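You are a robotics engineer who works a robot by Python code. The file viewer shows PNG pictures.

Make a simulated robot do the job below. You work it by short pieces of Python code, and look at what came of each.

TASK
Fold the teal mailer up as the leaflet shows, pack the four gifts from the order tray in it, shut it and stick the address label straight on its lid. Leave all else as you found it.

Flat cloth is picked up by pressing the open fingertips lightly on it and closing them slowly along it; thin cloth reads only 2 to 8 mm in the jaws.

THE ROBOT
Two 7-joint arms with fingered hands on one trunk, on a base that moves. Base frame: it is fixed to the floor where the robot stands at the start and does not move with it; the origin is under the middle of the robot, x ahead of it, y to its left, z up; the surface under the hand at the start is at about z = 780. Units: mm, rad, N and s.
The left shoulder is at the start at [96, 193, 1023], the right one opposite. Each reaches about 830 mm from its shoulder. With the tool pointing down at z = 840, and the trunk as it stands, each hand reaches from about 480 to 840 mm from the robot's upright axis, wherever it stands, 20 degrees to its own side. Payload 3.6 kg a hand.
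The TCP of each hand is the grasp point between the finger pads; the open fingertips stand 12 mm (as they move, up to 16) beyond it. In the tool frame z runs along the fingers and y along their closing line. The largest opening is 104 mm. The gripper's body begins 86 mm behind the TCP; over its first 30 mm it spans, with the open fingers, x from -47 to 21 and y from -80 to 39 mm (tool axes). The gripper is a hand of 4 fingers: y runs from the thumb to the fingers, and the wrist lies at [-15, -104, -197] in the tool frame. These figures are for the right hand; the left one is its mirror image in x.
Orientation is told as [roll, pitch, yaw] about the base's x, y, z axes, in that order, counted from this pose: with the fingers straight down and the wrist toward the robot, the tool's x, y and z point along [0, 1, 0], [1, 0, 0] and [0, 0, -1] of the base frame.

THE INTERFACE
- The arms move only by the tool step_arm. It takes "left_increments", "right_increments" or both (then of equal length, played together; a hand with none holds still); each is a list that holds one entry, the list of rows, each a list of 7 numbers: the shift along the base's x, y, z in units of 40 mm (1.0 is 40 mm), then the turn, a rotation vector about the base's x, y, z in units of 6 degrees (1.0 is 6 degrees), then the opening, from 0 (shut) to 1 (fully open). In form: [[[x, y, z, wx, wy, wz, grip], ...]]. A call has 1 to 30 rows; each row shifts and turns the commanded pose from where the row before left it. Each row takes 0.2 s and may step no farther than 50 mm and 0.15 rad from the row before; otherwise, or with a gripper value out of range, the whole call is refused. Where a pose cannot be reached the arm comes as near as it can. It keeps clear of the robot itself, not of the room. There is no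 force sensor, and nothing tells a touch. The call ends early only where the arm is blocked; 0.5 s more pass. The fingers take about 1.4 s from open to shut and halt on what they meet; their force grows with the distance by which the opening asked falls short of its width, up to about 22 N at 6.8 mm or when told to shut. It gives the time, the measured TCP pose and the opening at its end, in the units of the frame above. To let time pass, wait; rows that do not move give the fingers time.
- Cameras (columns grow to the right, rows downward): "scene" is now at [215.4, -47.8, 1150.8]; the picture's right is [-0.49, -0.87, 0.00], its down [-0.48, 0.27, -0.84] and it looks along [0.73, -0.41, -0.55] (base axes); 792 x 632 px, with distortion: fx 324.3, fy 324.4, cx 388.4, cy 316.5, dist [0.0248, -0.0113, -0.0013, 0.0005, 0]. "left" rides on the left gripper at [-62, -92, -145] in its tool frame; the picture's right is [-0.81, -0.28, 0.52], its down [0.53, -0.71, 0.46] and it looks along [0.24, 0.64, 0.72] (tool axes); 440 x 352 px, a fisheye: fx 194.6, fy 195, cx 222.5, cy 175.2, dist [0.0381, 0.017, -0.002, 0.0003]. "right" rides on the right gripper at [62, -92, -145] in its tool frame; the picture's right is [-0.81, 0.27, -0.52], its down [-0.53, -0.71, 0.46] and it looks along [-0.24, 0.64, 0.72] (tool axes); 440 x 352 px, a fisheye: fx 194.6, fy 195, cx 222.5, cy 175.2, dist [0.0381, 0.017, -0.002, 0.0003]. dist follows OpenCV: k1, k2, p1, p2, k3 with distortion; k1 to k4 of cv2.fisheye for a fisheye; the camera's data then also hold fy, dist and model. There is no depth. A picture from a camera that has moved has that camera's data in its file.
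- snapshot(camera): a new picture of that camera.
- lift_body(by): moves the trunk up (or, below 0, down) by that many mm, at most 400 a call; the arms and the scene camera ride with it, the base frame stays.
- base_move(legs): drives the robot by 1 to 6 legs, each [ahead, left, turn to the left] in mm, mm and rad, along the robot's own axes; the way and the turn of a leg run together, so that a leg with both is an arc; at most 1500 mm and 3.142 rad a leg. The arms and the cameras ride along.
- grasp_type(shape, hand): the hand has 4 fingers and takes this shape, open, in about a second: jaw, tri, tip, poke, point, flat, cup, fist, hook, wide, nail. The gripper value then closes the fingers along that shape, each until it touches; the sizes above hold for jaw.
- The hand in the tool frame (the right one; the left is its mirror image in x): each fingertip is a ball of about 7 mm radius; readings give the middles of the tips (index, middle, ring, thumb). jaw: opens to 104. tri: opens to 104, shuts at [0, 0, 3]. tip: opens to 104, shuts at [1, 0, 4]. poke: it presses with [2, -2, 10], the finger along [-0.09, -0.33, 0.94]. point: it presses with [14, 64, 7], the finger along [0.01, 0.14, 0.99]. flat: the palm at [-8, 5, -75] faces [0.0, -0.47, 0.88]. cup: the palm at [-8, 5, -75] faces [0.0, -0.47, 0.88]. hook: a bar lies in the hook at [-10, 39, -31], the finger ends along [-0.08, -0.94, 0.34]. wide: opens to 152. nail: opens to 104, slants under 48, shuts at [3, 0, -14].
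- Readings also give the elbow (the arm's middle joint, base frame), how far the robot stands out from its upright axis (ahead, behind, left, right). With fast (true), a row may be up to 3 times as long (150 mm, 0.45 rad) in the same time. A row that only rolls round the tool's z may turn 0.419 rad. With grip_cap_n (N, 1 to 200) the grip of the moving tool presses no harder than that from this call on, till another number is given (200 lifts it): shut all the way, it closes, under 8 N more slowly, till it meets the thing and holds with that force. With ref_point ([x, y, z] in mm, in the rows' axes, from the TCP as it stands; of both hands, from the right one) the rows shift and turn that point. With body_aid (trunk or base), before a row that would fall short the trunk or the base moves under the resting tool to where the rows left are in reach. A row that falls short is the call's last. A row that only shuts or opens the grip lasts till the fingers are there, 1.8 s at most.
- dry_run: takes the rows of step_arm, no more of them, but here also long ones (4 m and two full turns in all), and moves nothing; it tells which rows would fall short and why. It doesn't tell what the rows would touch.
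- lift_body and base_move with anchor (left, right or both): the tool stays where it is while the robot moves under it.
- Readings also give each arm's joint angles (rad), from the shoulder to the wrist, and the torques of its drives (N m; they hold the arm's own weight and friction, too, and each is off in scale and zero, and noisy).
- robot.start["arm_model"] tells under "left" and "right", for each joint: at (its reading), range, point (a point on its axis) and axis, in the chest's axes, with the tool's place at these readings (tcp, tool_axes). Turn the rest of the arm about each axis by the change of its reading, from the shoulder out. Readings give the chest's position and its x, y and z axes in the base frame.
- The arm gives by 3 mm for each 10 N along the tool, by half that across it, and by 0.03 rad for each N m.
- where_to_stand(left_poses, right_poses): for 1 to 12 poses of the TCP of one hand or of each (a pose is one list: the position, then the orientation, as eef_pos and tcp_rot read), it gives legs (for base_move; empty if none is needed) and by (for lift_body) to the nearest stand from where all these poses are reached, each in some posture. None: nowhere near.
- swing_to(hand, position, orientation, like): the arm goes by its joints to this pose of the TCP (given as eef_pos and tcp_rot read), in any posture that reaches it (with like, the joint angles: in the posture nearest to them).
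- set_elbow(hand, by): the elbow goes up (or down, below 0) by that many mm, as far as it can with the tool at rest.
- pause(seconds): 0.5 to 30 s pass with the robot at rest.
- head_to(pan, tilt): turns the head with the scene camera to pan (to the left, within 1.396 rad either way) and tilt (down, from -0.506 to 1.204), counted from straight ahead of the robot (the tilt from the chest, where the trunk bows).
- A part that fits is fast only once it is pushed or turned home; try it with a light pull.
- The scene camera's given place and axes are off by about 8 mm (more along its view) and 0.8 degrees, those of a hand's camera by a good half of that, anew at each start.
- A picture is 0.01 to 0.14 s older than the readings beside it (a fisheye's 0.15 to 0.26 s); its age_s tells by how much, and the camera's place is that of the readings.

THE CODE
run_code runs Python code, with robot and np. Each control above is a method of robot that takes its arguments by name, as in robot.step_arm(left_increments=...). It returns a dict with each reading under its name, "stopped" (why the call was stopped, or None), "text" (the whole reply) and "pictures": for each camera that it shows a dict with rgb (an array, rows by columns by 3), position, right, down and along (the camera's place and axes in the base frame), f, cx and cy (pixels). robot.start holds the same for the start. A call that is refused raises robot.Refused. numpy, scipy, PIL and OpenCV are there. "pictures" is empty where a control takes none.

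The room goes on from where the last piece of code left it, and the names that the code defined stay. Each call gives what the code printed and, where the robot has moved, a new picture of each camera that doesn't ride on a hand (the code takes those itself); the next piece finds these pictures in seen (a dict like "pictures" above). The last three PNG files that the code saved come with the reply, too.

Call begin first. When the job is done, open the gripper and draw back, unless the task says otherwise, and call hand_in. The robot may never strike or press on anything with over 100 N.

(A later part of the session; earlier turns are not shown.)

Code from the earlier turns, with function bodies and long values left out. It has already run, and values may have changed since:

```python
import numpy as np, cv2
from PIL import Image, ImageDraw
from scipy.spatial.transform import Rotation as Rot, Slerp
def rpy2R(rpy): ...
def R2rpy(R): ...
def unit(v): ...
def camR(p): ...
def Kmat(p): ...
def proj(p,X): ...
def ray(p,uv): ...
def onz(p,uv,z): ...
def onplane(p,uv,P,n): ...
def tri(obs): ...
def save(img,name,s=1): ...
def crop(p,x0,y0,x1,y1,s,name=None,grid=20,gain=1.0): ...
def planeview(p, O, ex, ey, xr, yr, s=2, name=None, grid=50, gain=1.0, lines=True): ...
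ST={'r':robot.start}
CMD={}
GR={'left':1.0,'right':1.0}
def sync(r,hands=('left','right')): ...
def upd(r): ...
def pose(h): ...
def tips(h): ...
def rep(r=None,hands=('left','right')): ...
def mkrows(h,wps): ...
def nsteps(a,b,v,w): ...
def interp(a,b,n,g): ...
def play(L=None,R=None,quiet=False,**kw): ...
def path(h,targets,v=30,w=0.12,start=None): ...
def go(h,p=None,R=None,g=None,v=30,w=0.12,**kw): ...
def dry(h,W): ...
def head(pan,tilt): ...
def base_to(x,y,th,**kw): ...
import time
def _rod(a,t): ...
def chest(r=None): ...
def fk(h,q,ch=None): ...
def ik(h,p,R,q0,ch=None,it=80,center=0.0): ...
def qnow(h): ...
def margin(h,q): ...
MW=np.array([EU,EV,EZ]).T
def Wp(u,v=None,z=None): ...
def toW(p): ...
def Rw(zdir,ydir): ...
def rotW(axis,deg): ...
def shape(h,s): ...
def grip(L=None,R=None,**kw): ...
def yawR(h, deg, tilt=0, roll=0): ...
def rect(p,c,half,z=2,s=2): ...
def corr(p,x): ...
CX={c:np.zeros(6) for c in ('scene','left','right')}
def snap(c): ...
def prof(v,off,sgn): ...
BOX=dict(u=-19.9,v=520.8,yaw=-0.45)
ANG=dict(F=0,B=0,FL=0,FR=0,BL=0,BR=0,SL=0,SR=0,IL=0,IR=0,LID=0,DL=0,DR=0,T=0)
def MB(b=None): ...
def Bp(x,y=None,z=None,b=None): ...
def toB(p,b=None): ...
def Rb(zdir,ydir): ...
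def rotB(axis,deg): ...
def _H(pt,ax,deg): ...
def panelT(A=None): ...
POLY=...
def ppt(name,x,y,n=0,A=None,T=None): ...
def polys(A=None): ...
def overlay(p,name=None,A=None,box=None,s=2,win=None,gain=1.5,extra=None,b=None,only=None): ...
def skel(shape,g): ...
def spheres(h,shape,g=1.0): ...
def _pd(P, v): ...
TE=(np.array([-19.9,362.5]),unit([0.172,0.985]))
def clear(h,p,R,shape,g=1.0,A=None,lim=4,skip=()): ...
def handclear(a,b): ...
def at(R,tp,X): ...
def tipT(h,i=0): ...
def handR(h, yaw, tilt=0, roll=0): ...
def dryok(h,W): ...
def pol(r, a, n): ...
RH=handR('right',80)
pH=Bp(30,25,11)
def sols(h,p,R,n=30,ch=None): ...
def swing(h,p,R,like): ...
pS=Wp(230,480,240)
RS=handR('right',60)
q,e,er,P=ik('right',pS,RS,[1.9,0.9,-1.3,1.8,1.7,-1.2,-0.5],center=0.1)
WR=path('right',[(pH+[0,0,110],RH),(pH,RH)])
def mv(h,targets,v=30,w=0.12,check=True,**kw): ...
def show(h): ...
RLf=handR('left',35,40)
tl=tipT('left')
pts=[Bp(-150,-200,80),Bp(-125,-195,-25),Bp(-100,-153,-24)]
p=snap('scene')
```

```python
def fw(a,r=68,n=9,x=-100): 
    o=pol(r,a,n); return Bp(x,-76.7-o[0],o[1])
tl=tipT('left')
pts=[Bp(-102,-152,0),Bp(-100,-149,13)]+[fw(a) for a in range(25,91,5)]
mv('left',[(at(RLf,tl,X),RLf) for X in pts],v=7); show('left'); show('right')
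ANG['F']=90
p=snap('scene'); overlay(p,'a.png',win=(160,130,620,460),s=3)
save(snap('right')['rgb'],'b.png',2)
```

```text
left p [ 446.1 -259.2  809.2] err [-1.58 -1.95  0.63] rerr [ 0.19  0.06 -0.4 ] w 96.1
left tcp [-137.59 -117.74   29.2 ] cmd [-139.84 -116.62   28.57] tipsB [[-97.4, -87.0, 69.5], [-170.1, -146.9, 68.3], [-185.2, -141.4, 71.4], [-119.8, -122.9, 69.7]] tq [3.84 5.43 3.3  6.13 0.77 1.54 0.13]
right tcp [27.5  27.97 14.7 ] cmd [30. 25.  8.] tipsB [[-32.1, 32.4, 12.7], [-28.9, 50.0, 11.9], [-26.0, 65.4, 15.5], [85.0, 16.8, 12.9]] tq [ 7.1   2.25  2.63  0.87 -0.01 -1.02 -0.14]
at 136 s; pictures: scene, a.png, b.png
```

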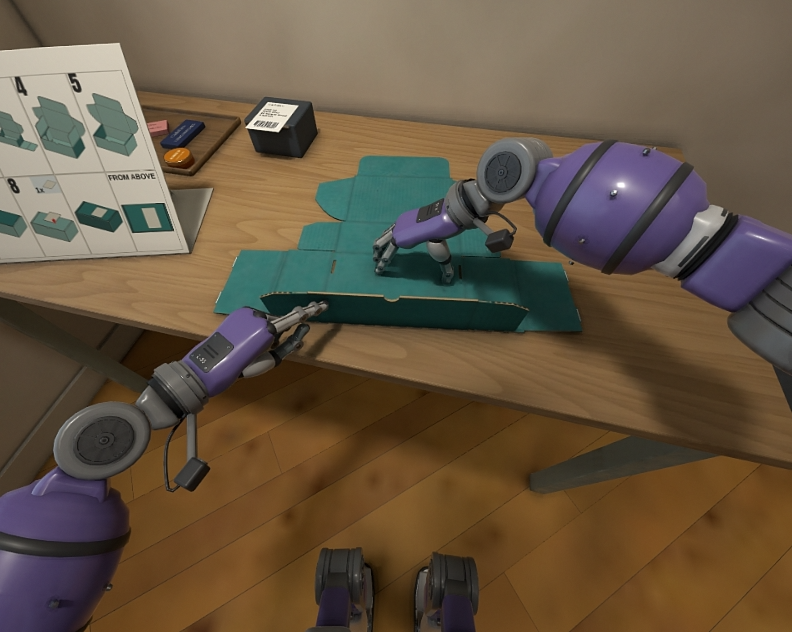

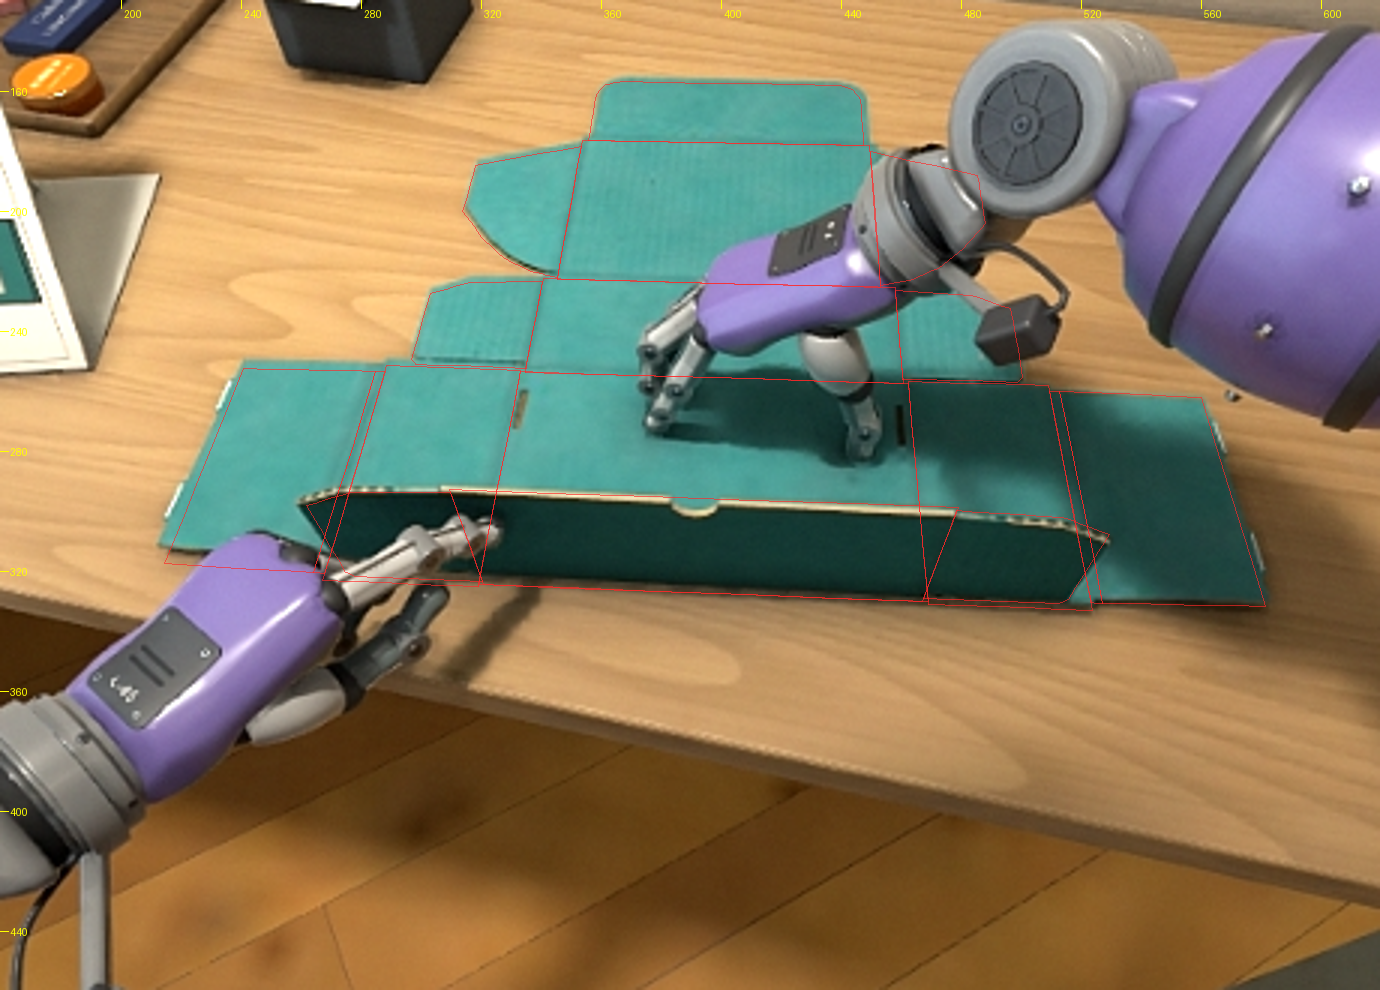

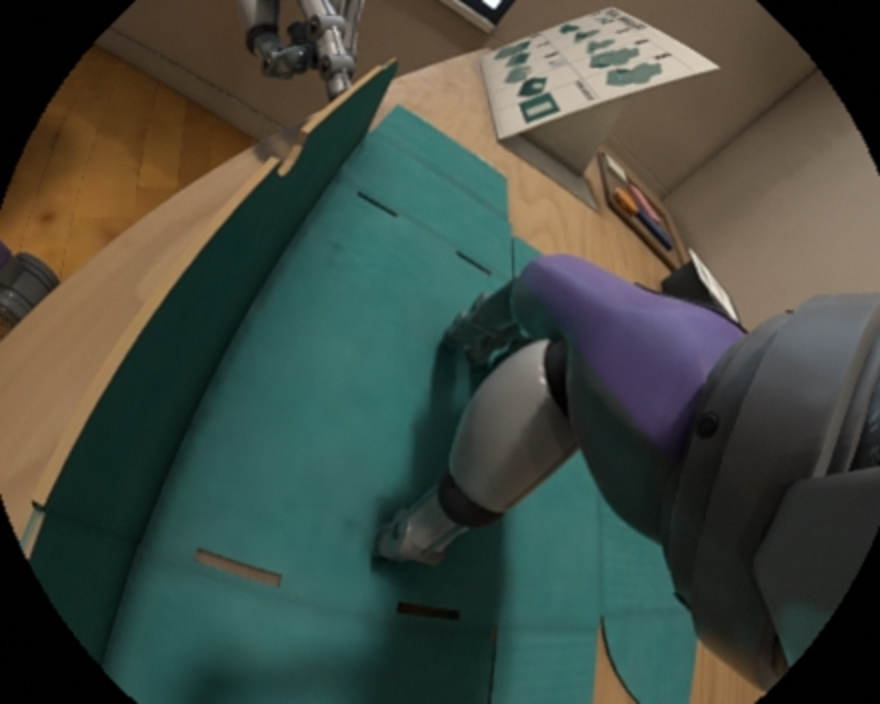

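```python
for a in (80,70,60,45,30):
    mv('left',[(at(RLf,tl,fw(a)),RLf)],v=6,quiet=True); print(a,np.array(ST['r']['left_joint torques']),np.array(ST['r']['right_joint torques']))
mv('left',[(at(RLf,tl,Bp(-110,-185,40)),RLf)],v=10)
p=snap('scene')
def fitang(p,key,panel,xy,uv,lo=-10,hi=190,A=None):
    best=min(((np.linalg.norm(proj(p,Bp(ppt(panel,*xy,A={**(A or {}),key:a})))[0]-uv),a) for a in np.arange(lo,hi,0.5)))
    return best
ex=np.array([Bp(ppt('F',115.4,-160,A={'F':a})) for a in range(0,121,10)])
overlay(p,'a.png',win=(160,130,620,460),s=3,extra=ex,only=['base','SL','SR','B'])
```

```text
80 [1.63 5.46 3.31 5.5  0.41 0.96 0.11] [ 8.74  1.62  3.68  1.41  0.04 -0.87 -0.11]
70 [0.71 5.11 3.04 5.62 0.44 0.6  0.1 ] [ 8.78  0.32  3.05  1.19 -0.06 -0.9  -0.07]
60 [-0.6   5.45  2.92  5.39  0.6   0.56  0.01] [ 8.97  1.12  3.31  1.04 -0.1  -0.86 -0.09]
45 [-0.47  4.83  2.53  5.47  0.51  0.38  0.09] [ 8.55  1.29  3.52  1.34 -0.02 -0.85 -0.09]
30 [-1.12  4.75  2.54  5.59  0.53  0.28  0.08] [ 8.65  0.93  3.42  1.2  -0.06 -0.82 -0.1 ]
left p [ 352.7 -227.3  780.8] err [-0.28 -1.56  1.23] rerr [-0.14 -0.01 -0.15] w 0.1
at 145 s; pictures: scene, a.png
```

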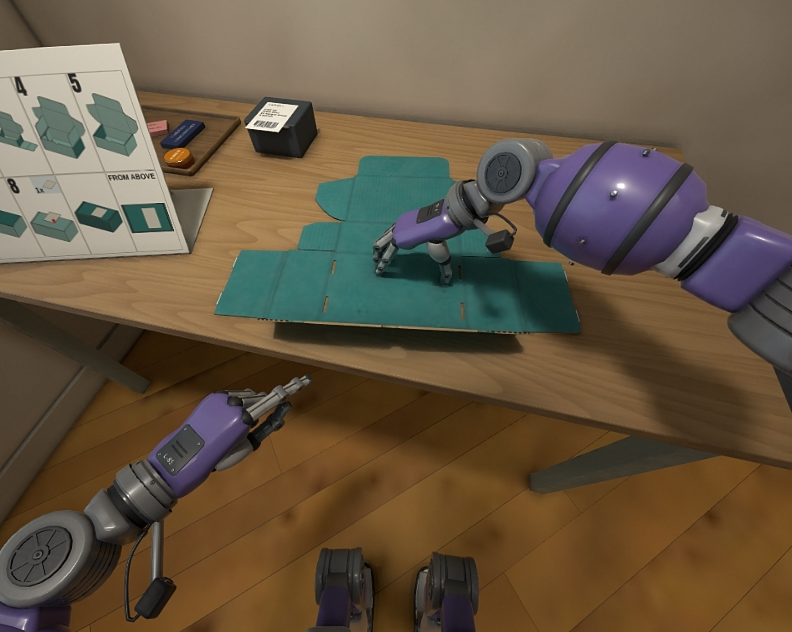

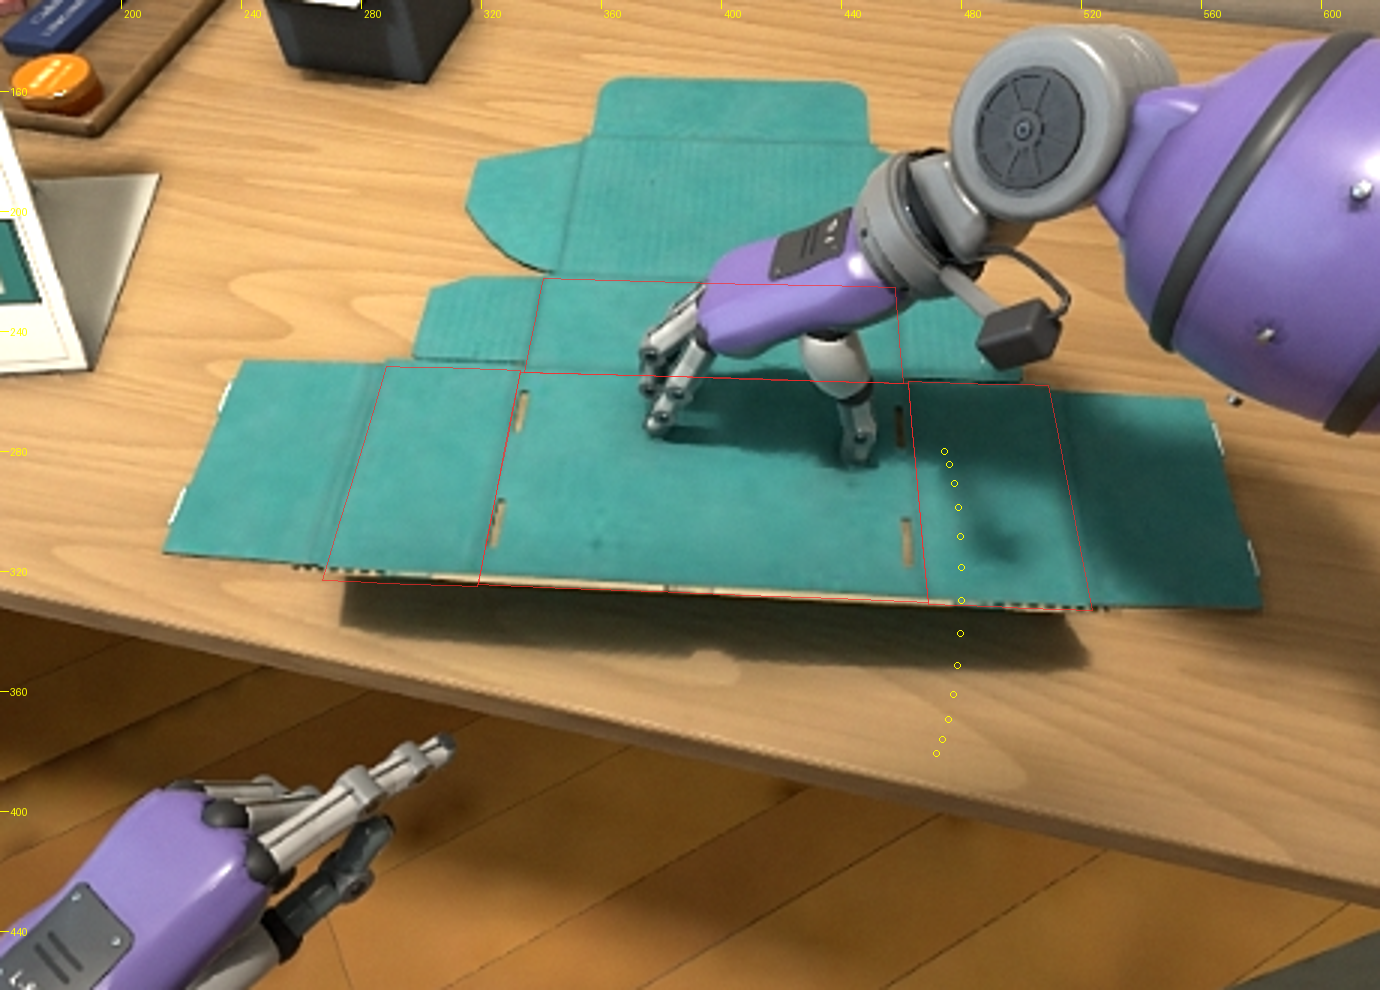

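```python
lib5 = r'''
CREASE={'F':[0],'B':[0,2],'LID':[0,1,2,3],'T':[0],'base':[0,1,2,3]}
for n in 'LR':
    CREASE['F'+n]=[5]; CREASE['B'+n]=[5]; CREASE['S'+n]=[3,1]; CREASE['P'+n]=[1,3]; CREASE['I'+n]=[3]; CREASE['D'+n]=[6]
CREASE['F']=[0,1,3]; CREASE['B']=[0,1,2,3]
def _samples():
    out=[]
    for k,v in POLY.items():
        v=np.array(v,float)
        for i in range(len(v)):
            a,b=v[i],v[(i+1)%len(v)]; L=np.linalg.norm(b-a)
            if L<8: continue
            n=max(1,int(L/7)); w=0.35 if i in CREASE.get(k,[]) else 1.0
            for t in (np.arange(n)+.5)/n: out.append((k,a+(b-a)*t,(b-a)/L,w))
    return out
SMP=_samples(); SMK=np.array([s[0] for s in SMP]); SMP_P=np.array([[*s[1],1,1] for s in SMP]); SMP_D=np.array([[*s[2],0,0] for s in SMP]); SMP_W=np.array([s[3] for s in SMP])
SIDX={k:np.where(SMK==k)[0] for k in POLY}
def smp3(A):
    T=panelT(A); P=np.zeros((len(SMP),3)); D=P.copy()
    for k,ix in SIDX.items(): P[ix]=(SMP_P[ix]@T[k].T)[:,:3]; D[ix]=(SMP_D[ix]@T[k].T)[:,:3]
    return P,D
def armspheres(r=None):
    r=r or ST['r']; out=[]
    for h in ('left','right'):
        sh=r[h+'_shape']; sh=sh if sh in ('jaw','tip','nail','poke','point','flat') else 'jaw'
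        S,_=spheres(h,sh,GR[h]); p=np.array(r[h+'_eef_pos']); R=rpy2R(r[h+'_tcp_rot']); out.append(np.c_[p+S[:,:3]@R.T,S[:,3]+3])
        w=p+R@np.array([-15 if h=='right' else 15,-104,-197]); e=np.array(r[h+'_elbow'])
        out.append(np.array([[*(w+(e-w)*t),rr] for t,rr in [(0.25,50),(0.4,66),(0.55,62),(0.75,45),(1,50)]]))
    return np.concatenate(out)
def visible(p,P,A,b):
    C=toB(p['position'],b); V=P-C; L=np.linalg.norm(V,axis=1); V=V/L[:,None]; vis=np.ones(len(P),bool)
    for k,v in polys(A).items():
        n=unit(np.cross(v[1]-v[0],v[2]-v[1])); den=V@n; den=np.where(np.abs(den)<1e-6,1e-6,den); t=((v[0]-C)@n)/den; X=C+V*t[:,None]; ins=(t>0)&(t<L-4)
        for i in range(len(v)): ins&=((X-v[i])@unit(np.cross(n,v[(i+1)%len(v)]-v[i])))>=0.5
        vis&=~(ins&(SMK!=k))
    if 'sph' in p:
        S=p['sph']; c=toB(S[:,:3],b)-C; keep=np.linalg.norm(c,axis=1)>S[:,3]+2; c=c[keep]; rr=S[keep,3]
        t=V@c.T; d2=(c*c).sum(1)[None]-t*t; vis&=~((d2<rr[None]**2)&(t>0)&(t<L[:,None])).any(1)
    return vis
def grads(p,sig):
    key='g%.1f'%sig
    if key not in p:
        im=np.log(p['rgb'].astype(np.float32)+12); im=cv2.GaussianBlur(im,(0,0),sig)
        p[key]=(cv2.Sobel(im,cv2.CV_32F,1,0)/8*sig,cv2.Sobel(im,cv2.CV_32F,0,1)/8*sig)
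    return p[key]
def score(pics,A,b,sig=0.8,vis=None,sel=None):
    P,D=smp3(A); tot=0
    for j,p in enumerate(pics):
        v=visible(p,P,A,b) if vis is None else vis[j]
        if sel is not None: v=v&sel
        if v.sum()==0: continue
        uv=proj(p,Bp(P[v],b=b)); d=proj(p,Bp(P[v]+D[v],b=b))-uv; ln=np.linalg.norm(d,axis=1); d/=np.maximum(ln,1e-6)[:,None]
        gx,gy=grads(p,sig); nn=np.c_[-d[:,1],d[:,0]]; g=0
        for o in (-0.6,0.6):
            m=(uv+o*nn).astype(np.float32)[None]
            a=cv2.remap(gx,m[...,0],m[...,1],cv2.INTER_LINEAR)[0]; c=cv2.remap(gy,m[...,0],m[...,1],cv2.INTER_LINEAR)[0]
            g=g+np.linalg.norm(a*nn[:,:1]+c*nn[:,1:],axis=1)-0.7*np.linalg.norm(a*d[:,:1]+c*d[:,1:],axis=1)
        tot+=(np.tanh(g/0.35)*SMP_W[v]*np.minimum(ln/0.4,1)).sum()
    return tot
KIDS={'F':['F','FL','FR'],'B':['B','BL','BR','LID','DL','DR','T'],'LID':['LID','DL','DR','T'],'SL':['SL','PL','IL'],'SR':['SR','PR','IR'],'IL':['IL'],'IR':['IR']}
def scan(pics,key,lo,hi,step=1.0,own=False,setit=True,sig=0.8):
    sel=np.isin(SMK,[key] if own else KIDS.get(key,[key])); xs=np.arange(lo,hi+1e-6,step)
    sc=np.array([score(pics,{**ANG,key:a},BOX,sig,sel=sel) for a in xs]); i=int(np.argmax(sc))
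    if setit: ANG[key]=float(xs[i])
    return float(xs[i])
def fit(pics,keys=(),pose_=True,sigs=(2.5,1.3,0.8),verbose=True):
    from scipy.optimize import minimize
    keys=list(keys)
    def un(x):
        b=dict(BOX); k=0
        if pose_: b=dict(u=x[0],v=x[1],yaw=x[2]/3); k=3
        return {**ANG,**dict(zip(keys,x[k:]))},b
    x=np.array(([BOX['u'],BOX['v'],BOX['yaw']*3] if pose_ else [])+[ANG[k] for k in keys],float)
    for sig in sigs:
        A,b=un(x); P,_=smp3(A); vis=[visible(p,P,A,b) for p in pics]
        f=lambda x: -score(pics,*un(x),sig,vis); best=f(x)
        for st in (2*sig,sig,sig/2):
            for it in range(8):
                imp=False
                for i in range(len(x)):
                    for s in (st,-st):
                        y=x.copy(); y[i]+=s; fy=f(y)
                        if fy<best-1e-6: x,best,imp=y,fy,True; break
                if not imp: break
    A,b=un(x); ANG.update({k:float(v) for k,v in A.items()}); BOX.update({k:float(v) for k,v in b.items()})
    if verbose: print('BOX',{k:round(v,1) for k,v in BOX.items()},{k:round(ANG[k],1) for k in keys},'score',round(-best))
def snap(c):
    r=robot.snapshot(camera=c); p=corr(r['pictures'][c],CX[c]); p['sph']=armspheres(); return p
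def snaps(cs=('scene','left','right')): return [snap(c) for c in cs]
def multi(pics,name='a.png',win=None,ov=True,s=2,**kw):
    ims=[]
    for p in pics:
        w=win if p['model']!='fisheye' else None
        if ov: ims.append(overlay(p,win=w,s=s,**kw))
        else: ims.append(crop(p,*(w or (0,0,p['rgb'].shape[1],p['rgb'].shape[0])),s,grid=40,gain=1.5))
    o=Image.new('RGB',(sum(i.width for i in ims),max(i.height for i in ims))); x=0
    for i in ims: o.paste(i,(x,0)); x+=i.width
    o.save(name)
def boxwin(p,m=30):
    uv=proj(p,Bp(np.concatenate(list(polys().values())))); H,Wd=p['rgb'].shape[:2]
    return (int(max(0,uv[:,0].min()-m)),int(max(0,uv[:,1].min()-m)),int(min(Wd,uv[:,0].max()+m)),int(min(H,uv[:,1].max()+m)))
'''
open('lib5.py','w').write(lib5); exec(lib5)
t0=time.time()
pics=snaps(); ANG['F']=60; fit(pics,['F']); print(time.time()-t0)
robot.pause(seconds=20)
pics=snaps(); fit(pics,['F'])
tl=tipT('left')
mv('left',[(at(RLf,tl,fw(a)),RLf) for a in range(50,91,10)],v=8,quiet=True)
for k in range(4):
    print(np.array(ST['r']['left_joint torques'])); upd(robot.pause(seconds=8))
pics=snaps(); ANG['F']=90; fit(pics,['F'])
mv('left',[(at(RLf,tl,fw(a)),RLf) for a in range(80,39,-10)],v=8,quiet=True)
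pics=snaps(); scan(pics,'F',50,95); fit(pics,['F'])
multi(pics[1:],'a.png')
```

```text
BOX {'u': -22.4, 'v': 524.4, 'yaw': -1.3} {'F': 56.9} score 422
10.626611232757568
BOX {'u': -21.6, 'v': 523.6, 'yaw': -1.1} {'F': 57.9} score 419
[2.38 5.91 3.83 5.89 0.61 1.46 0.08]
[2.4  5.2  3.45 5.3  0.35 0.84 0.1 ]
[2.4  5.27 3.37 5.88 0.58 1.1  0.05]
[1.93 5.61 3.53 4.93 0.36 1.01 0.04]
BOX {'u': -21.8, 'v': 523.2, 'yaw': -1.1} {'F': 90.3} score 429
BOX {'u': -21.8, 'v': 524.4, 'yaw': -1.2} {'F': 65.1} score 420
at 207 s; pictures: scene, a.png
```

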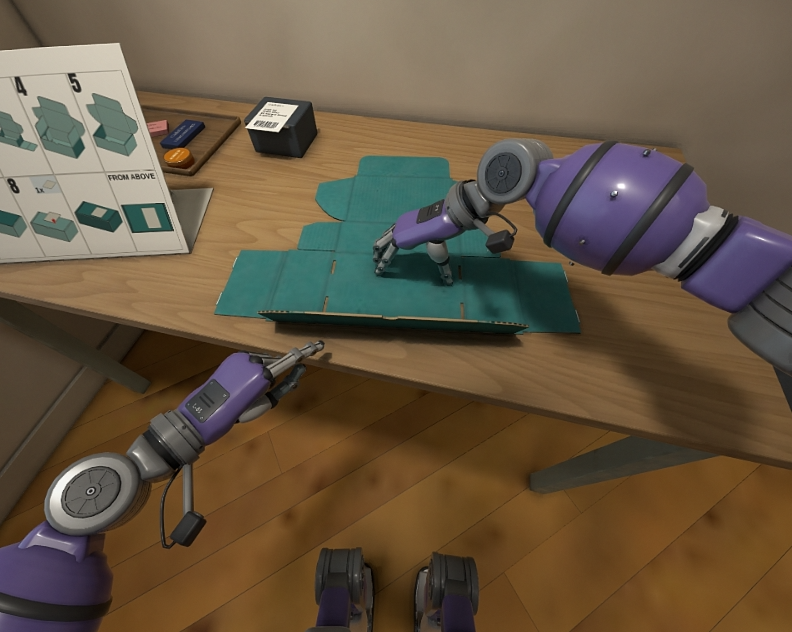

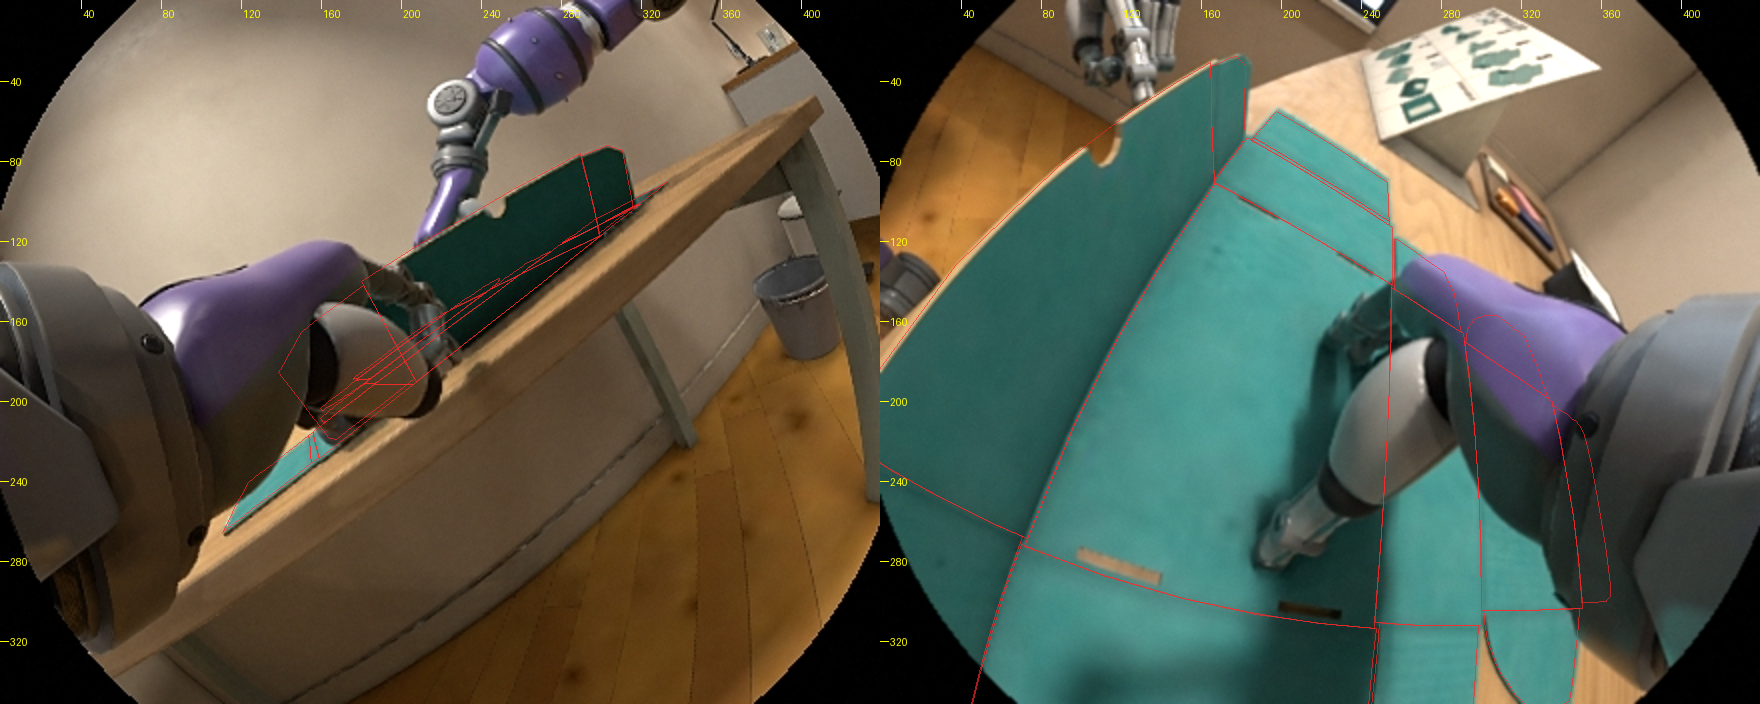

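```python
def bendF(a,hold=0,meas=True):
    mv('left',[(at(RLf,tl,fw(x)),RLf) for x in list(np.arange(50,a,10))+[a]],v=8,quiet=True,check=False)
    got=None
    if meas: pk=snaps(('scene','right')); tq=np.array(ST['r']['left_joint torques'])
    while hold>0: upd(robot.pause(seconds=min(30,hold))); hold-=30
    mv('left',[(at(RLf,tl,fw(x)),RLf) for x in np.arange(a-10,44,-10)],v=8,quiet=True,check=False)
    if meas:
        pr=snaps(('scene','right')); a1=scan(pk,'F',a-12,a+12,0.5); a2=scan(pr,'F',a-45,a,0.5); print('bent',a1,'rest',a2,tq)
bendF(90); bendF(90,meas=False); bendF(90,meas=False); bendF(90); bendF(90,hold=90)
```

```text
bent 89.5 rest 65.0 [2.18 5.78 3.67 5.84 0.6  1.28 0.06]
bent 89.5 rest 65.5 [2.96 5.55 3.64 5.69 0.43 1.27 0.12]
bent 89.5 rest 67.0 [3.12 6.28 3.9  5.47 0.54 1.36 0.08]
at 320 s; pictures: scene
```

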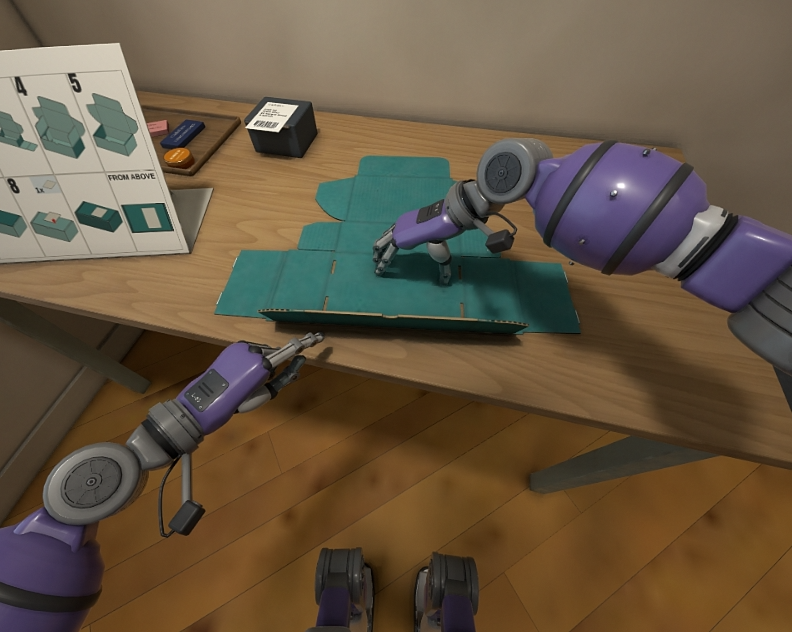

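```python
ANG['F']=67
WL=path('left',[(at(RLf,tl,Bp(-150,-190,100)),RLf),(Wp(-220,400,200),handR('left',50,10))])
WR=path('right',[(CMD['right'][0]+[0,0,30],RH)],v=10)+path('right',[(Bp(60,25,170),RH),(Wp(280,430,200),handR('right',60))],start=(CMD['right'][0]+[0,0,30],RH))
print(dryok('left',WL),dryok('right',WR))
play(L=WL,R=WR)
def base_W(u,v,dth=0.0):
    X=Wp(u,v,0); return base_to(X[0],X[1],-0.213+dth)
base_W(-20,150)
print(ST['r']['stands out'],toW(ST['r']['chest position']))
head(0,1.05)
pics=snaps(); fit(pics,['F']); multi(pics[1:],'a.png')
```

```text
left hand would fall short: row 6, 7 (row 6: joint 4 at its end (1 is at the shoulder); short by 9.0 mm and 0.035 rad; another posture of the arm reaches the last pose; with body_aid the robot looks for a place from which the rows are in reach)
left fingertips at the last pose, as now bent (base frame): [[470.0, -261.0, 991.0], [457.0, -180.0, 1035.0], [469.0, -171.0, 1040.0], [451.0, -231.0, 1012.0]] every row is in reach
left p [ 391.  -188.3  879. ] err [ -64.07    9.83 -101.  ] rerr [-17.96 -12.03  10.9 ] w 96.1
right p [ 546.3 -471.5  896.9] err [167.61 221.67 -83.1 ] rerr [ 0.08  0.02 20.69] w 102.2
base None [169.7, -335.4, -0.217]
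[601.0, 267.0, 517.0, 416.0] [-24.05 207.71 367.9 ]
BOX {'u': -21.1, 'v': 523.7, 'yaw': -1.4} {'F': 67.7} score 575
at 327 s; pictures: scene, a.png
```

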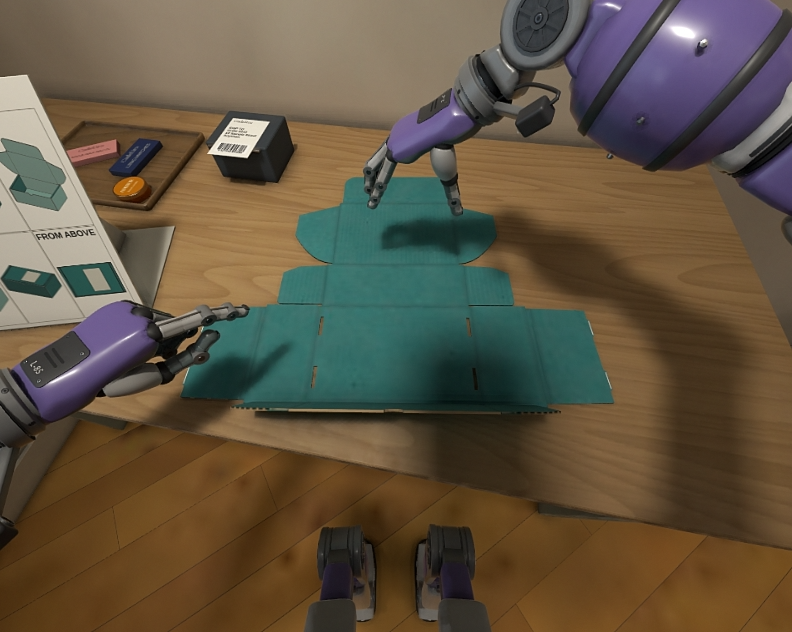

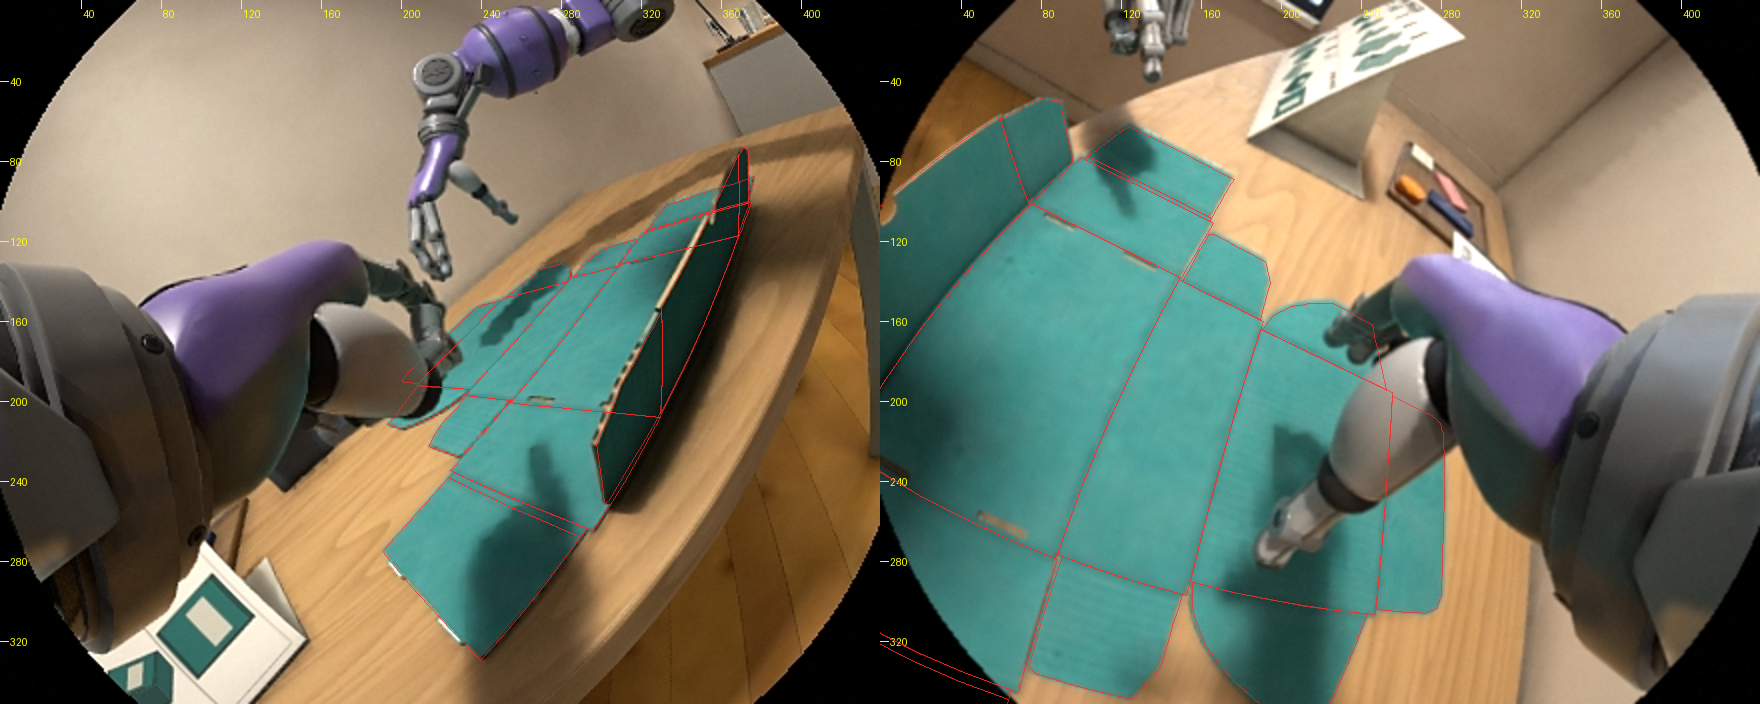

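```python
lib6 = r'''
def play(L=None,R=None,quiet=False,tol=22,**kw):
    W={h:w for h,w in (('left',L),('right',R)) if w}
    n=max(len(w) for w in W.values())
    for h in W: W[h]=list(W[h])+[W[h][-1]]*(n-len(W[h]))
    for i in range(0,n,30):
        a={h+'_increments':[mkrows(h,W[h][i:i+30])] for h in W}
        r=upd(robot.step_arm(**a,**kw)); bad=bool(r.get('stopped')) or 'short' in r['text']
        for h in W:
            last=W[h][i:i+30][-1]; CMD[h]=(last[0],last[1]); GR[h]=last[2]
            p,Rm=pose(h)
            if np.linalg.norm(p-last[0])>tol or np.linalg.norm(Rot.from_matrix(Rm@last[1].T).as_rotvec())>0.15: bad=True
        if bad:
            rep(r,tuple(W)); print([l for l in r['text'].split('\n') if not l.startswith(('left_','right_','chest','head','robot x','stands','trunk'))]); sync(r,tuple(W)); raise RuntimeError('move ended short')
    if not quiet: rep(r,tuple(W))
    return r
def both(WL,WR,**kw):
    for h,W in (('left',WL),('right',WR)):
        t=dryok(h,W)
        if 'every row' not in t: raise RuntimeError(t)
    return play(L=WL,R=WR,**kw)
def trim(*hs): sync(ST['r'],hs or ('left','right'))
def fingerR(h,head_deg,slope,spin):
    # 'point' shape: distal link heads along head_deg (0=+y of box, + toward body middle), slopes down; spin 0 = palm down, 90 = thumb side up, 180 = palm up
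    s=1 if h=='right' else -1
    return rotB((0,0,1),s*head_deg)@rotB((1,0,0),-slope)@rotB((0,1,0),s*spin)@rotB((1,0,0),90-8)@Rb((0,0,-1),(0,1,0))
def track(h,W,q0=None,ch=None):
    q=qnow(h) if q0 is None else np.array(q0); worst=0; mm=9; el=[]
    for p,R,*_ in W:
        q,e,er,P=ik(h,p,R,q,ch=ch,center=0.05,it=45); worst=max(worst,e+er*3); mm=min(mm,margin(h,q)); el.append(toW(P[3]))
    return round(worst,1),round(mm,2),q,np.array(el)
def minclear(h,W,shape,As,g=None,lim=8,ignore=()):
    res={}
    for i,w in enumerate(W):
        S,nm=spheres(h,shape,w[2] if g is None else g); keep=np.array([not n.startswith(tuple(ignore)) if ignore else True for n in nm]); S=S[keep]; nm=[n for n,k in zip(nm,keep) if k]
        Pw=w[0]+S[:,:3]@w[1].T; P=toB(Pw); A=As[i] if isinstance(As,list) else As
        D={k:_pd(P,v)-S[:,3]-1 for k,v in polys(A).items()}
        ww=toW(Pw); e=-((ww[:,:2]-TE[0])@TE[1])
        D['table']=np.hypot(np.maximum(e,0),np.maximum(np.maximum(ww[:,2],-40-ww[:,2]),0))+np.minimum(0,np.maximum(e,ww[:,2]))-S[:,3]
        for k,d in D.items():
            j=int(np.argmin(d))
            if d[j]<lim and (k not in res or d[j]<res[k][1]): res[k]=(nm[j],round(float(d[j]),1),i)
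    return res
'''
open('lib6.py','w').write(lib6); exec(lib6)
print(qnow('left'),qnow('right'))
# holder candidates
for sh,yaw,tilt,roll,X in [('poke',30,25,0,(0,-5)),('poke',45,25,0,(0,-5)),('poke',60,20,20,(0,-5)),('point',30,0,0,(0,0)),('point',45,0,0,(0,0)),('point',45,10,0,(0,5)),('point',30,-10,0,(0,0)),('jaw',90,0,-25,(20,-15)),('jaw',90,0,25,(20,-15))]:
    R=handR('left',yaw,tilt,roll); S,nm=spheres('left',sh); tp=S[nm.index('index_tip'),:3]; p=at(R,tp,Bp(X[0],X[1],9.5))
    As=[{'B':a} for a in (90,110,125)]
    print(sh,yaw,tilt,roll,minclear('left',[(p,R,1)]*3,sh,As,ignore=('index_tip','index2')),track('left',[(p,R)])[:2])
Rs=fingerR('right',85,15,180); print((Rs.T@MB()).T)
tr=np.array([14,65,-1.])
for o in sols('right',at(Rs,tr,Bp(190,245,8)),Rs): print(o)
```

```text
[-0.51  0.86  0.59  2.51  1.58 -0.44 -0.73] [ 1.79  0.58 -1.23  1.54  1.62 -1.15 -0.55]
poke 30 25 0 {'F': ('flange', -3.9, 0), 'B': ('ring0', 6.7, 2), 'LID': ('ring0', -0.4, 2)} (np.float64(0.0), 0.11)
poke 45 25 0 {'F': ('flange', 7.8, 2), 'B': ('ring0', 2.3, 2), 'LID': ('ring0', -7.4, 2)} (np.float64(0.0), 0.15)
poke 60 20 20 {'B': ('ring0', -6.3, 2), 'LID': ('flange', -21.0, 2), 'DL': ('wrist', -48.6, 2)} (np.float64(0.0), 0.39)
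point 30 0 0 {'T': ('wrist', -0.2, 2)} (np.float64(6.5), 0.02)
point 45 0 0 {'LID': ('flange', -5.1, 2), 'T': ('wrist', -7.4, 2), 'DL': ('flange', -7.0, 2)} (np.float64(0.0), 0.06)
point 45 10 0 {'LID': ('palm', 6.0, 2)} (np.float64(0.0), 0.08)
point 30 -10 0 {'LID': ('flange', -13.6, 2), 'T': ('wrist', -41.8, 2), 'DL': ('flange', 1.3, 2)} (np.float64(0.0), 0.06)
jaw 90 0 -25 {'base': ('thumb_tip', 3.0, 0), 'table': ('thumb_tip', 5.0, 0), 'LID': ('flange', -15.3, 2), 'T': ('wrist', -9.8, 2), 'DL': ('flange', -18.5, 2)} (np.float64(0.0), 0.13)
jaw 90 0 25 {'base': ('middle_tip', -8.0, 0), 'B': ('palm', -10.2, 1), 'LID': ('flange', -26.9, 0), 'DL': ('wrist', -41.4, 0), 'table': ('ring_tip', -9.2, 0)} (np.float64(0.0), 0.05)
[[ 0.09  0.12 -0.99]
 [ 1.   -0.01  0.09]
 [ 0.   -0.99 -0.12]]
(array([ 1.77,  0.84, -1.53,  1.08, -0.82,  1.12, -1.54]), 0.8858500048028288, array([382.57, 441.02, 283.75]))
(array([ 1.57,  0.81, -1.13,  1.08,  2.04, -1.25,  1.7 ]), 0.7618758723321943, array([376.63, 431.93, 248.96]))
(array([ 1.97,  0.82, -1.93,  1.08, -0.52,  1.03, -1.67]), 0.6381629762008176, array([378.78, 453.39, 318.03]))
(array([ 1.35,  0.67, -0.6 ,  1.08,  1.66, -1.47,  1.76]), 0.5404810137393286, array([349.88, 426.04, 200.7 ]))
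(array([ 1.87,  0.84, -1.72,  1.08,  2.46, -1.07,  1.55]), 0.4059858347502012, array([382.1 , 446.39, 300.09]))
(array([ 1.27,  0.54, -0.3 ,  1.08, -1.74,  1.63, -1.39]), 0.381202563316394, array([321.23, 428.14, 175.04]))
(array([ 1.25,  0.43, -0.1 ,  1.08,  1.22, -1.73,  1.73]), 0.27231308517653474, array([297.72, 432.38, 162.14]))
(array([ 2.  , -0.15,  1.98,  1.08, -1.17, -1.77,  0.69]), 0.24190540430116036, array([150.46, 534.42, 315.27]))
(array([ 2.17, -0.03,  2.35,  1.08, -1.51, -1.56,  0.64]), 0.212835533260896, array([179.61, 537.64, 357.9 ]))
(array([ 2.2 ,  0.7 , -2.45,  1.08, -0.03,  0.97, -1.93]), 0.11801359812047574, array([356.6 , 475.09, 360.83]))
(array([-0.85,  2.55,  0.41,  1.09, -2.84, -0.98,  1.04]), 0.020000000000000018, array([334.74, 489.01, 381.89]))
(array([-1.13,  2.33,  1.14,  1.08,  2.68, -1.01,  1.44]), 0.020000000000000018, array([377.06, 455.93, 324.18]))
at 327 s; pictures: none, as the robot has not moved
```

```python
trim()
RLh=handR('left',50,8); tl=tipT('left'); print(tl)
pUp=at(RLh,tl,Bp(10,5,130))
for o in sols('left',pUp,RLh)[:4]: print(o)
print('hold'); 
for o in sols('left',at(RLh,tl,Bp(20,5,8)),RLh)[:4]: print(o)
WL=path('left',[(pUp,RLh),(at(RLh,tl,Bp(20,5,20)),RLh)])
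mv('right',[(Bp(260,130,200),handR('right',80))])
shape('right','point'); tr=tipT('right'); print(tr)
print(dryok('left',WL), track('left',WL))
```

```text
[-13.9  61.7  -0.2]
hold
(array([ 0.34,  0.21, -0.3 ,  2.39, -2.65,  1.41,  2.74]), 0.12588385558458315, array([-271.94,  193.33,   51.  ]))
(array([ 0.28, -0.01, -0.18,  2.39,  0.44, -1.52, -0.62]), 0.1255842984397142, array([-207.16,  176.11,   48.47]))
(array([ 0.55,  0.61, -0.61,  2.39,  0.52, -1.18,  0.03]), 0.12555328575367763, array([-381.39,  254.71,   92.79]))
(array([ 0.88,  0.85, -1.01,  2.39,  0.46, -1.  ,  0.4 ]), 0.12551802759286357, array([-434.14,  318.11,  152.04]))
right p [ 598.2 -700.3  980.1] err [-0.77  1.66  0.1 ] rerr [ 0.12 -0.3   0.39] w 102.2
[13.6 65.9 -1.8]
left hand would fall short: row 1, 2, 3, 4, 5, 6 (row 1: joint 4 at its end (1 is at the shoulder); short by 27.0 mm and 0.07 rad; another posture of the arm reaches the last pose; with body_aid the robot looks for a place from which the rows are in reach)
left fingertips at the last pose, as now bent (base frame): [[535.0, -440.0, 800.0], [523.0, -361.0, 847.0], [535.0, -351.0, 853.0], [516.0, -411.0, 823.0]] (np.float64(48.0), 0.02, array([ 0.64,  0.69, -0.69,  2.42,  0.53, -1.17,  0.14]), array([[-491.42,  117.83,  256.76],
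       [-511.32,  171.63,  271.44],
       [-490.2 ,  203.7 ,  209.57],
       [-437.57,  250.04,  138.57],
       [-399.78,  305.28,  117.64],
       [-381.95,  355.4 ,  126.68],
       [-387.86,  329.93,  118.24],
       [-391.3 ,  304.54,  111.09],
       [-397.11,  286.34,  110.13],
       [-398.3 ,  275.25,  108.52]]))
at 331 s; pictures: scene
```

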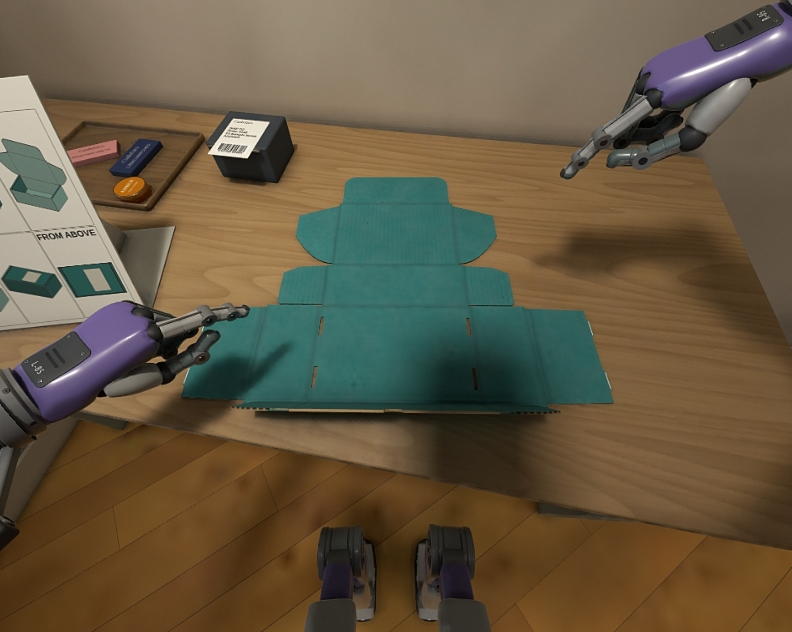

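```python
def chW(du=0,dv=0,dz=0):
    cp,cR=chest(); return cp+MW@np.array([du,dv,dz],float),cR
def best(h,p,R,ch=None,q0=None):
    seeds=[q0] if q0 is not None else [[1.7,0.7,-1.3,1.6,1.5,-1.1,-0.4],[1.0,0.9,-1.0,2.1,0.6,-1.0,0.3]]
    o=[]
    for s in seeds:
        q,e,er,P=ik(h,p,R,s,ch=ch,center=0.1); o.append((e+3*er>1.5,-margin(h,q),round(e+3*er,1),q,toW(P[3])))
    o.sort(key=lambda t:t[:2]); return o[0][2:],round(-o[0][1],2)
Rs=fingerR('right',80,15,180)
for du,dv in [(0,0),(0,-40),(0,-70),(-40,-40),(40,-70)]:
    ch=chW(du,dv)
    print(du,dv,'L',best('left',at(RLh,tl,Bp(20,5,8)),RLh,ch),'Lup',best('left',at(RLh,tl,Bp(20,5,110)),RLh,ch)[1],'R',best('right',at(Rs,tr,Bp(185,245,8)),Rs,ch,[1.57,0.81,-1.13,1.08,2.04,-1.25,1.7]))
```

```text
0 0 L ((np.float64(0.0), array([ 0.89,  0.86, -1.02,  2.39,  0.46, -0.99,  0.41]), array([-434.84,  319.04,  155.14])), 0.12) Lup 0.02 R ((np.float64(0.0), array([ 1.48,  0.83, -1.03,  1.2 ,  1.95, -1.17,  1.84]), array([384.74, 418.96, 237.82])), 0.83)
0 -40 L ((np.float64(0.0), array([ 0.98,  0.82, -1.01,  2.27,  0.58, -0.97,  0.34]), array([-426.49,  300.6 ,  157.39])), 0.24) Lup 0.07 R ((np.float64(0.0), array([ 1.57,  0.68, -1.01,  0.91,  1.92, -1.27,  1.74]), array([346.83, 415.05, 240.09])), 0.74)
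0 -70 L ((np.float64(0.0), array([ 1.05,  0.79, -1.  ,  2.17,  0.66, -0.95,  0.27]), array([-418.89,  286.32,  159.19])), 0.34) Lup 0.18 R ((np.float64(0.0), array([ 1.67,  0.51, -0.99,  0.57,  1.89, -1.35,  1.6 ]), array([302.22, 418.62, 253.02])), 0.53)
-40 -40 L ((np.float64(0.0), array([ 1.01,  0.68, -1.05,  2.24,  0.5 , -1.06,  0.38]), array([-431.77,  317.85,  135.57])), 0.28) Lup 0.11 R ((np.float64(0.0), array([ 1.59,  0.68, -0.99,  0.78,  1.94, -1.35,  1.63]), array([308.29, 416.77, 245.84])), 0.66)
40 -70 L ((np.float64(0.0), array([ 1.03,  0.92, -0.97,  2.19,  0.76, -0.85,  0.21]), array([-408.88,  268.97,  183.02])), 0.33) Lup 0.16 R ((np.float64(0.0), array([ 1.64,  0.51, -1.02,  0.71,  1.88, -1.27,  1.72]), array([341.67, 415.57, 244.99])), 0.68)
at 331 s; pictures: none, as the robot has not moved
```

```python
base_W(-10,90)
pUp=at(RLh,tl,Bp(10,5,105))
WL=path('left',[(CMD['left'][0]+MW@np.array([30,50,20]),None),(pUp,RLh),(at(RLh,tl,Bp(20,5,25)),RLh)])
print(dryok('left',WL)); print(minclear('left',WL,'point',ANG))
pR=at(Rs,tr,Bp(230,200,130))
WR=path('right',[(pR,Rs)],w=0.14)
print(len(WR),dryok('right',WR),track('right',WR)[:3]); print(minclear('right',WR,'point',ANG))
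print(qnow('right'))
```

```text
base None [107.8, -341.4, -0.213]
every row is in reach
{}
23 right hand would fall short: row 16, 17, 18, 19, 20, 21, 22, 23 (row 16: joint 7 at its end (1 is at the shoulder); short by 2.0 mm and 0.052 rad; another posture of the arm reaches the last pose; with body_aid the robot looks for a place from which the rows are in reach)
right fingertips at the last pose, as now bent (base frame): [[673.0, -688.0, 912.0], [634.0, -722.0, 989.0], [617.0, -720.0, 992.0], [668.0, -709.0, 947.0]] (np.float64(423.3), 0.02, array([ 2.55,  1.26, -2.22,  1.99,  1.53, -0.63, -2.98]))
{}
[ 1.8   1.14 -1.04  1.64  1.96 -1.42 -0.89]
at 332 s; pictures: scene
```

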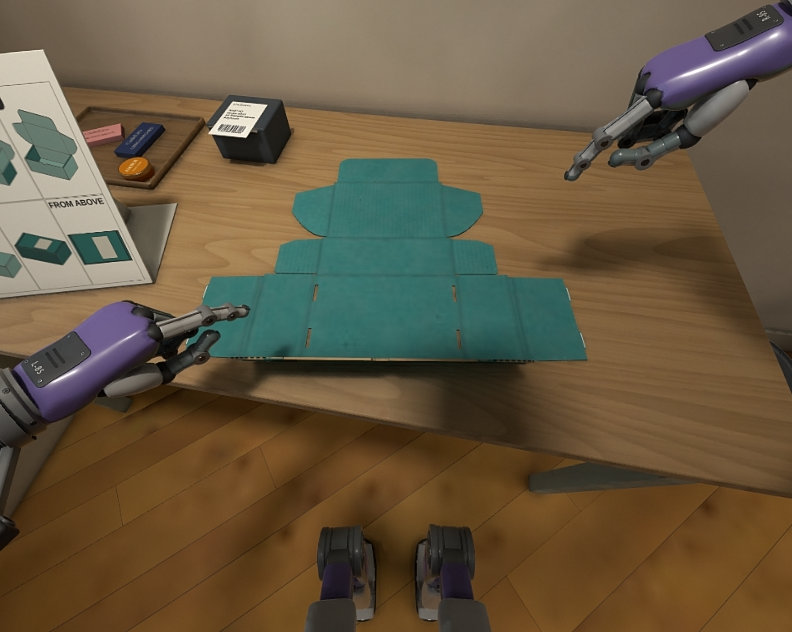

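```python
Rm=fingerR('right',75,40,90)
WR=path('right',[(at(Rm,tr,Bp(230,170,160)),Rm),(pR,Rs)],w=0.14)
print(len(WR),dryok('right',WR),track('right',WR)[:3]); print(minclear('right',WR,'point',ANG))
both(WL,WR); trim()
pics=snaps(); fit(pics,['F']); multi(pics[1:],'a.png',ov=False)
show('left'); show('right')
```

```text
25 every row is in reach (np.float64(0.0), 0.55, array([ 1.64,  0.86, -0.87,  1.19,  1.9 , -1.44,  1.98]))
{}
left p [ 518.8 -378.7  796.1] err [-0.61 -0.34 -0.11] rerr [-0.15 -0.01  0.15] w 96.1
right p [ 664.  -675.1  975.8] err [-1.55 -0.24  0.61] rerr [-0.09  0.16  0.3 ] w 96.1
BOX {'u': -20.3, 'v': 522.0, 'yaw': -1.2} {'F': 68.3} score 463
left tcp [-36.21 -22.32  16.1 ] cmd [-36.21 -22.32  16.1 ] tipsB [[19.5, 6.2, 25.0], [-54.5, -25.0, 71.7], [-66.0, -14.4, 76.6], [-4.8, -18.7, 47.4]] tq [8.05 4.95 4.65 4.29 0.14 0.89 0.01]
right tcp [218.33 187.78 195.8 ] cmd [218.33 187.78 195.8 ] tipsB [[228.8, 199.7, 133.3], [271.4, 170.1, 210.0], [274.6, 152.6, 213.6], [251.7, 200.0, 167.8]] tq [12.45  3.74  9.47  1.19  0.52  0.25 -0.15]
at 338 s; pictures: scene, a.png
```

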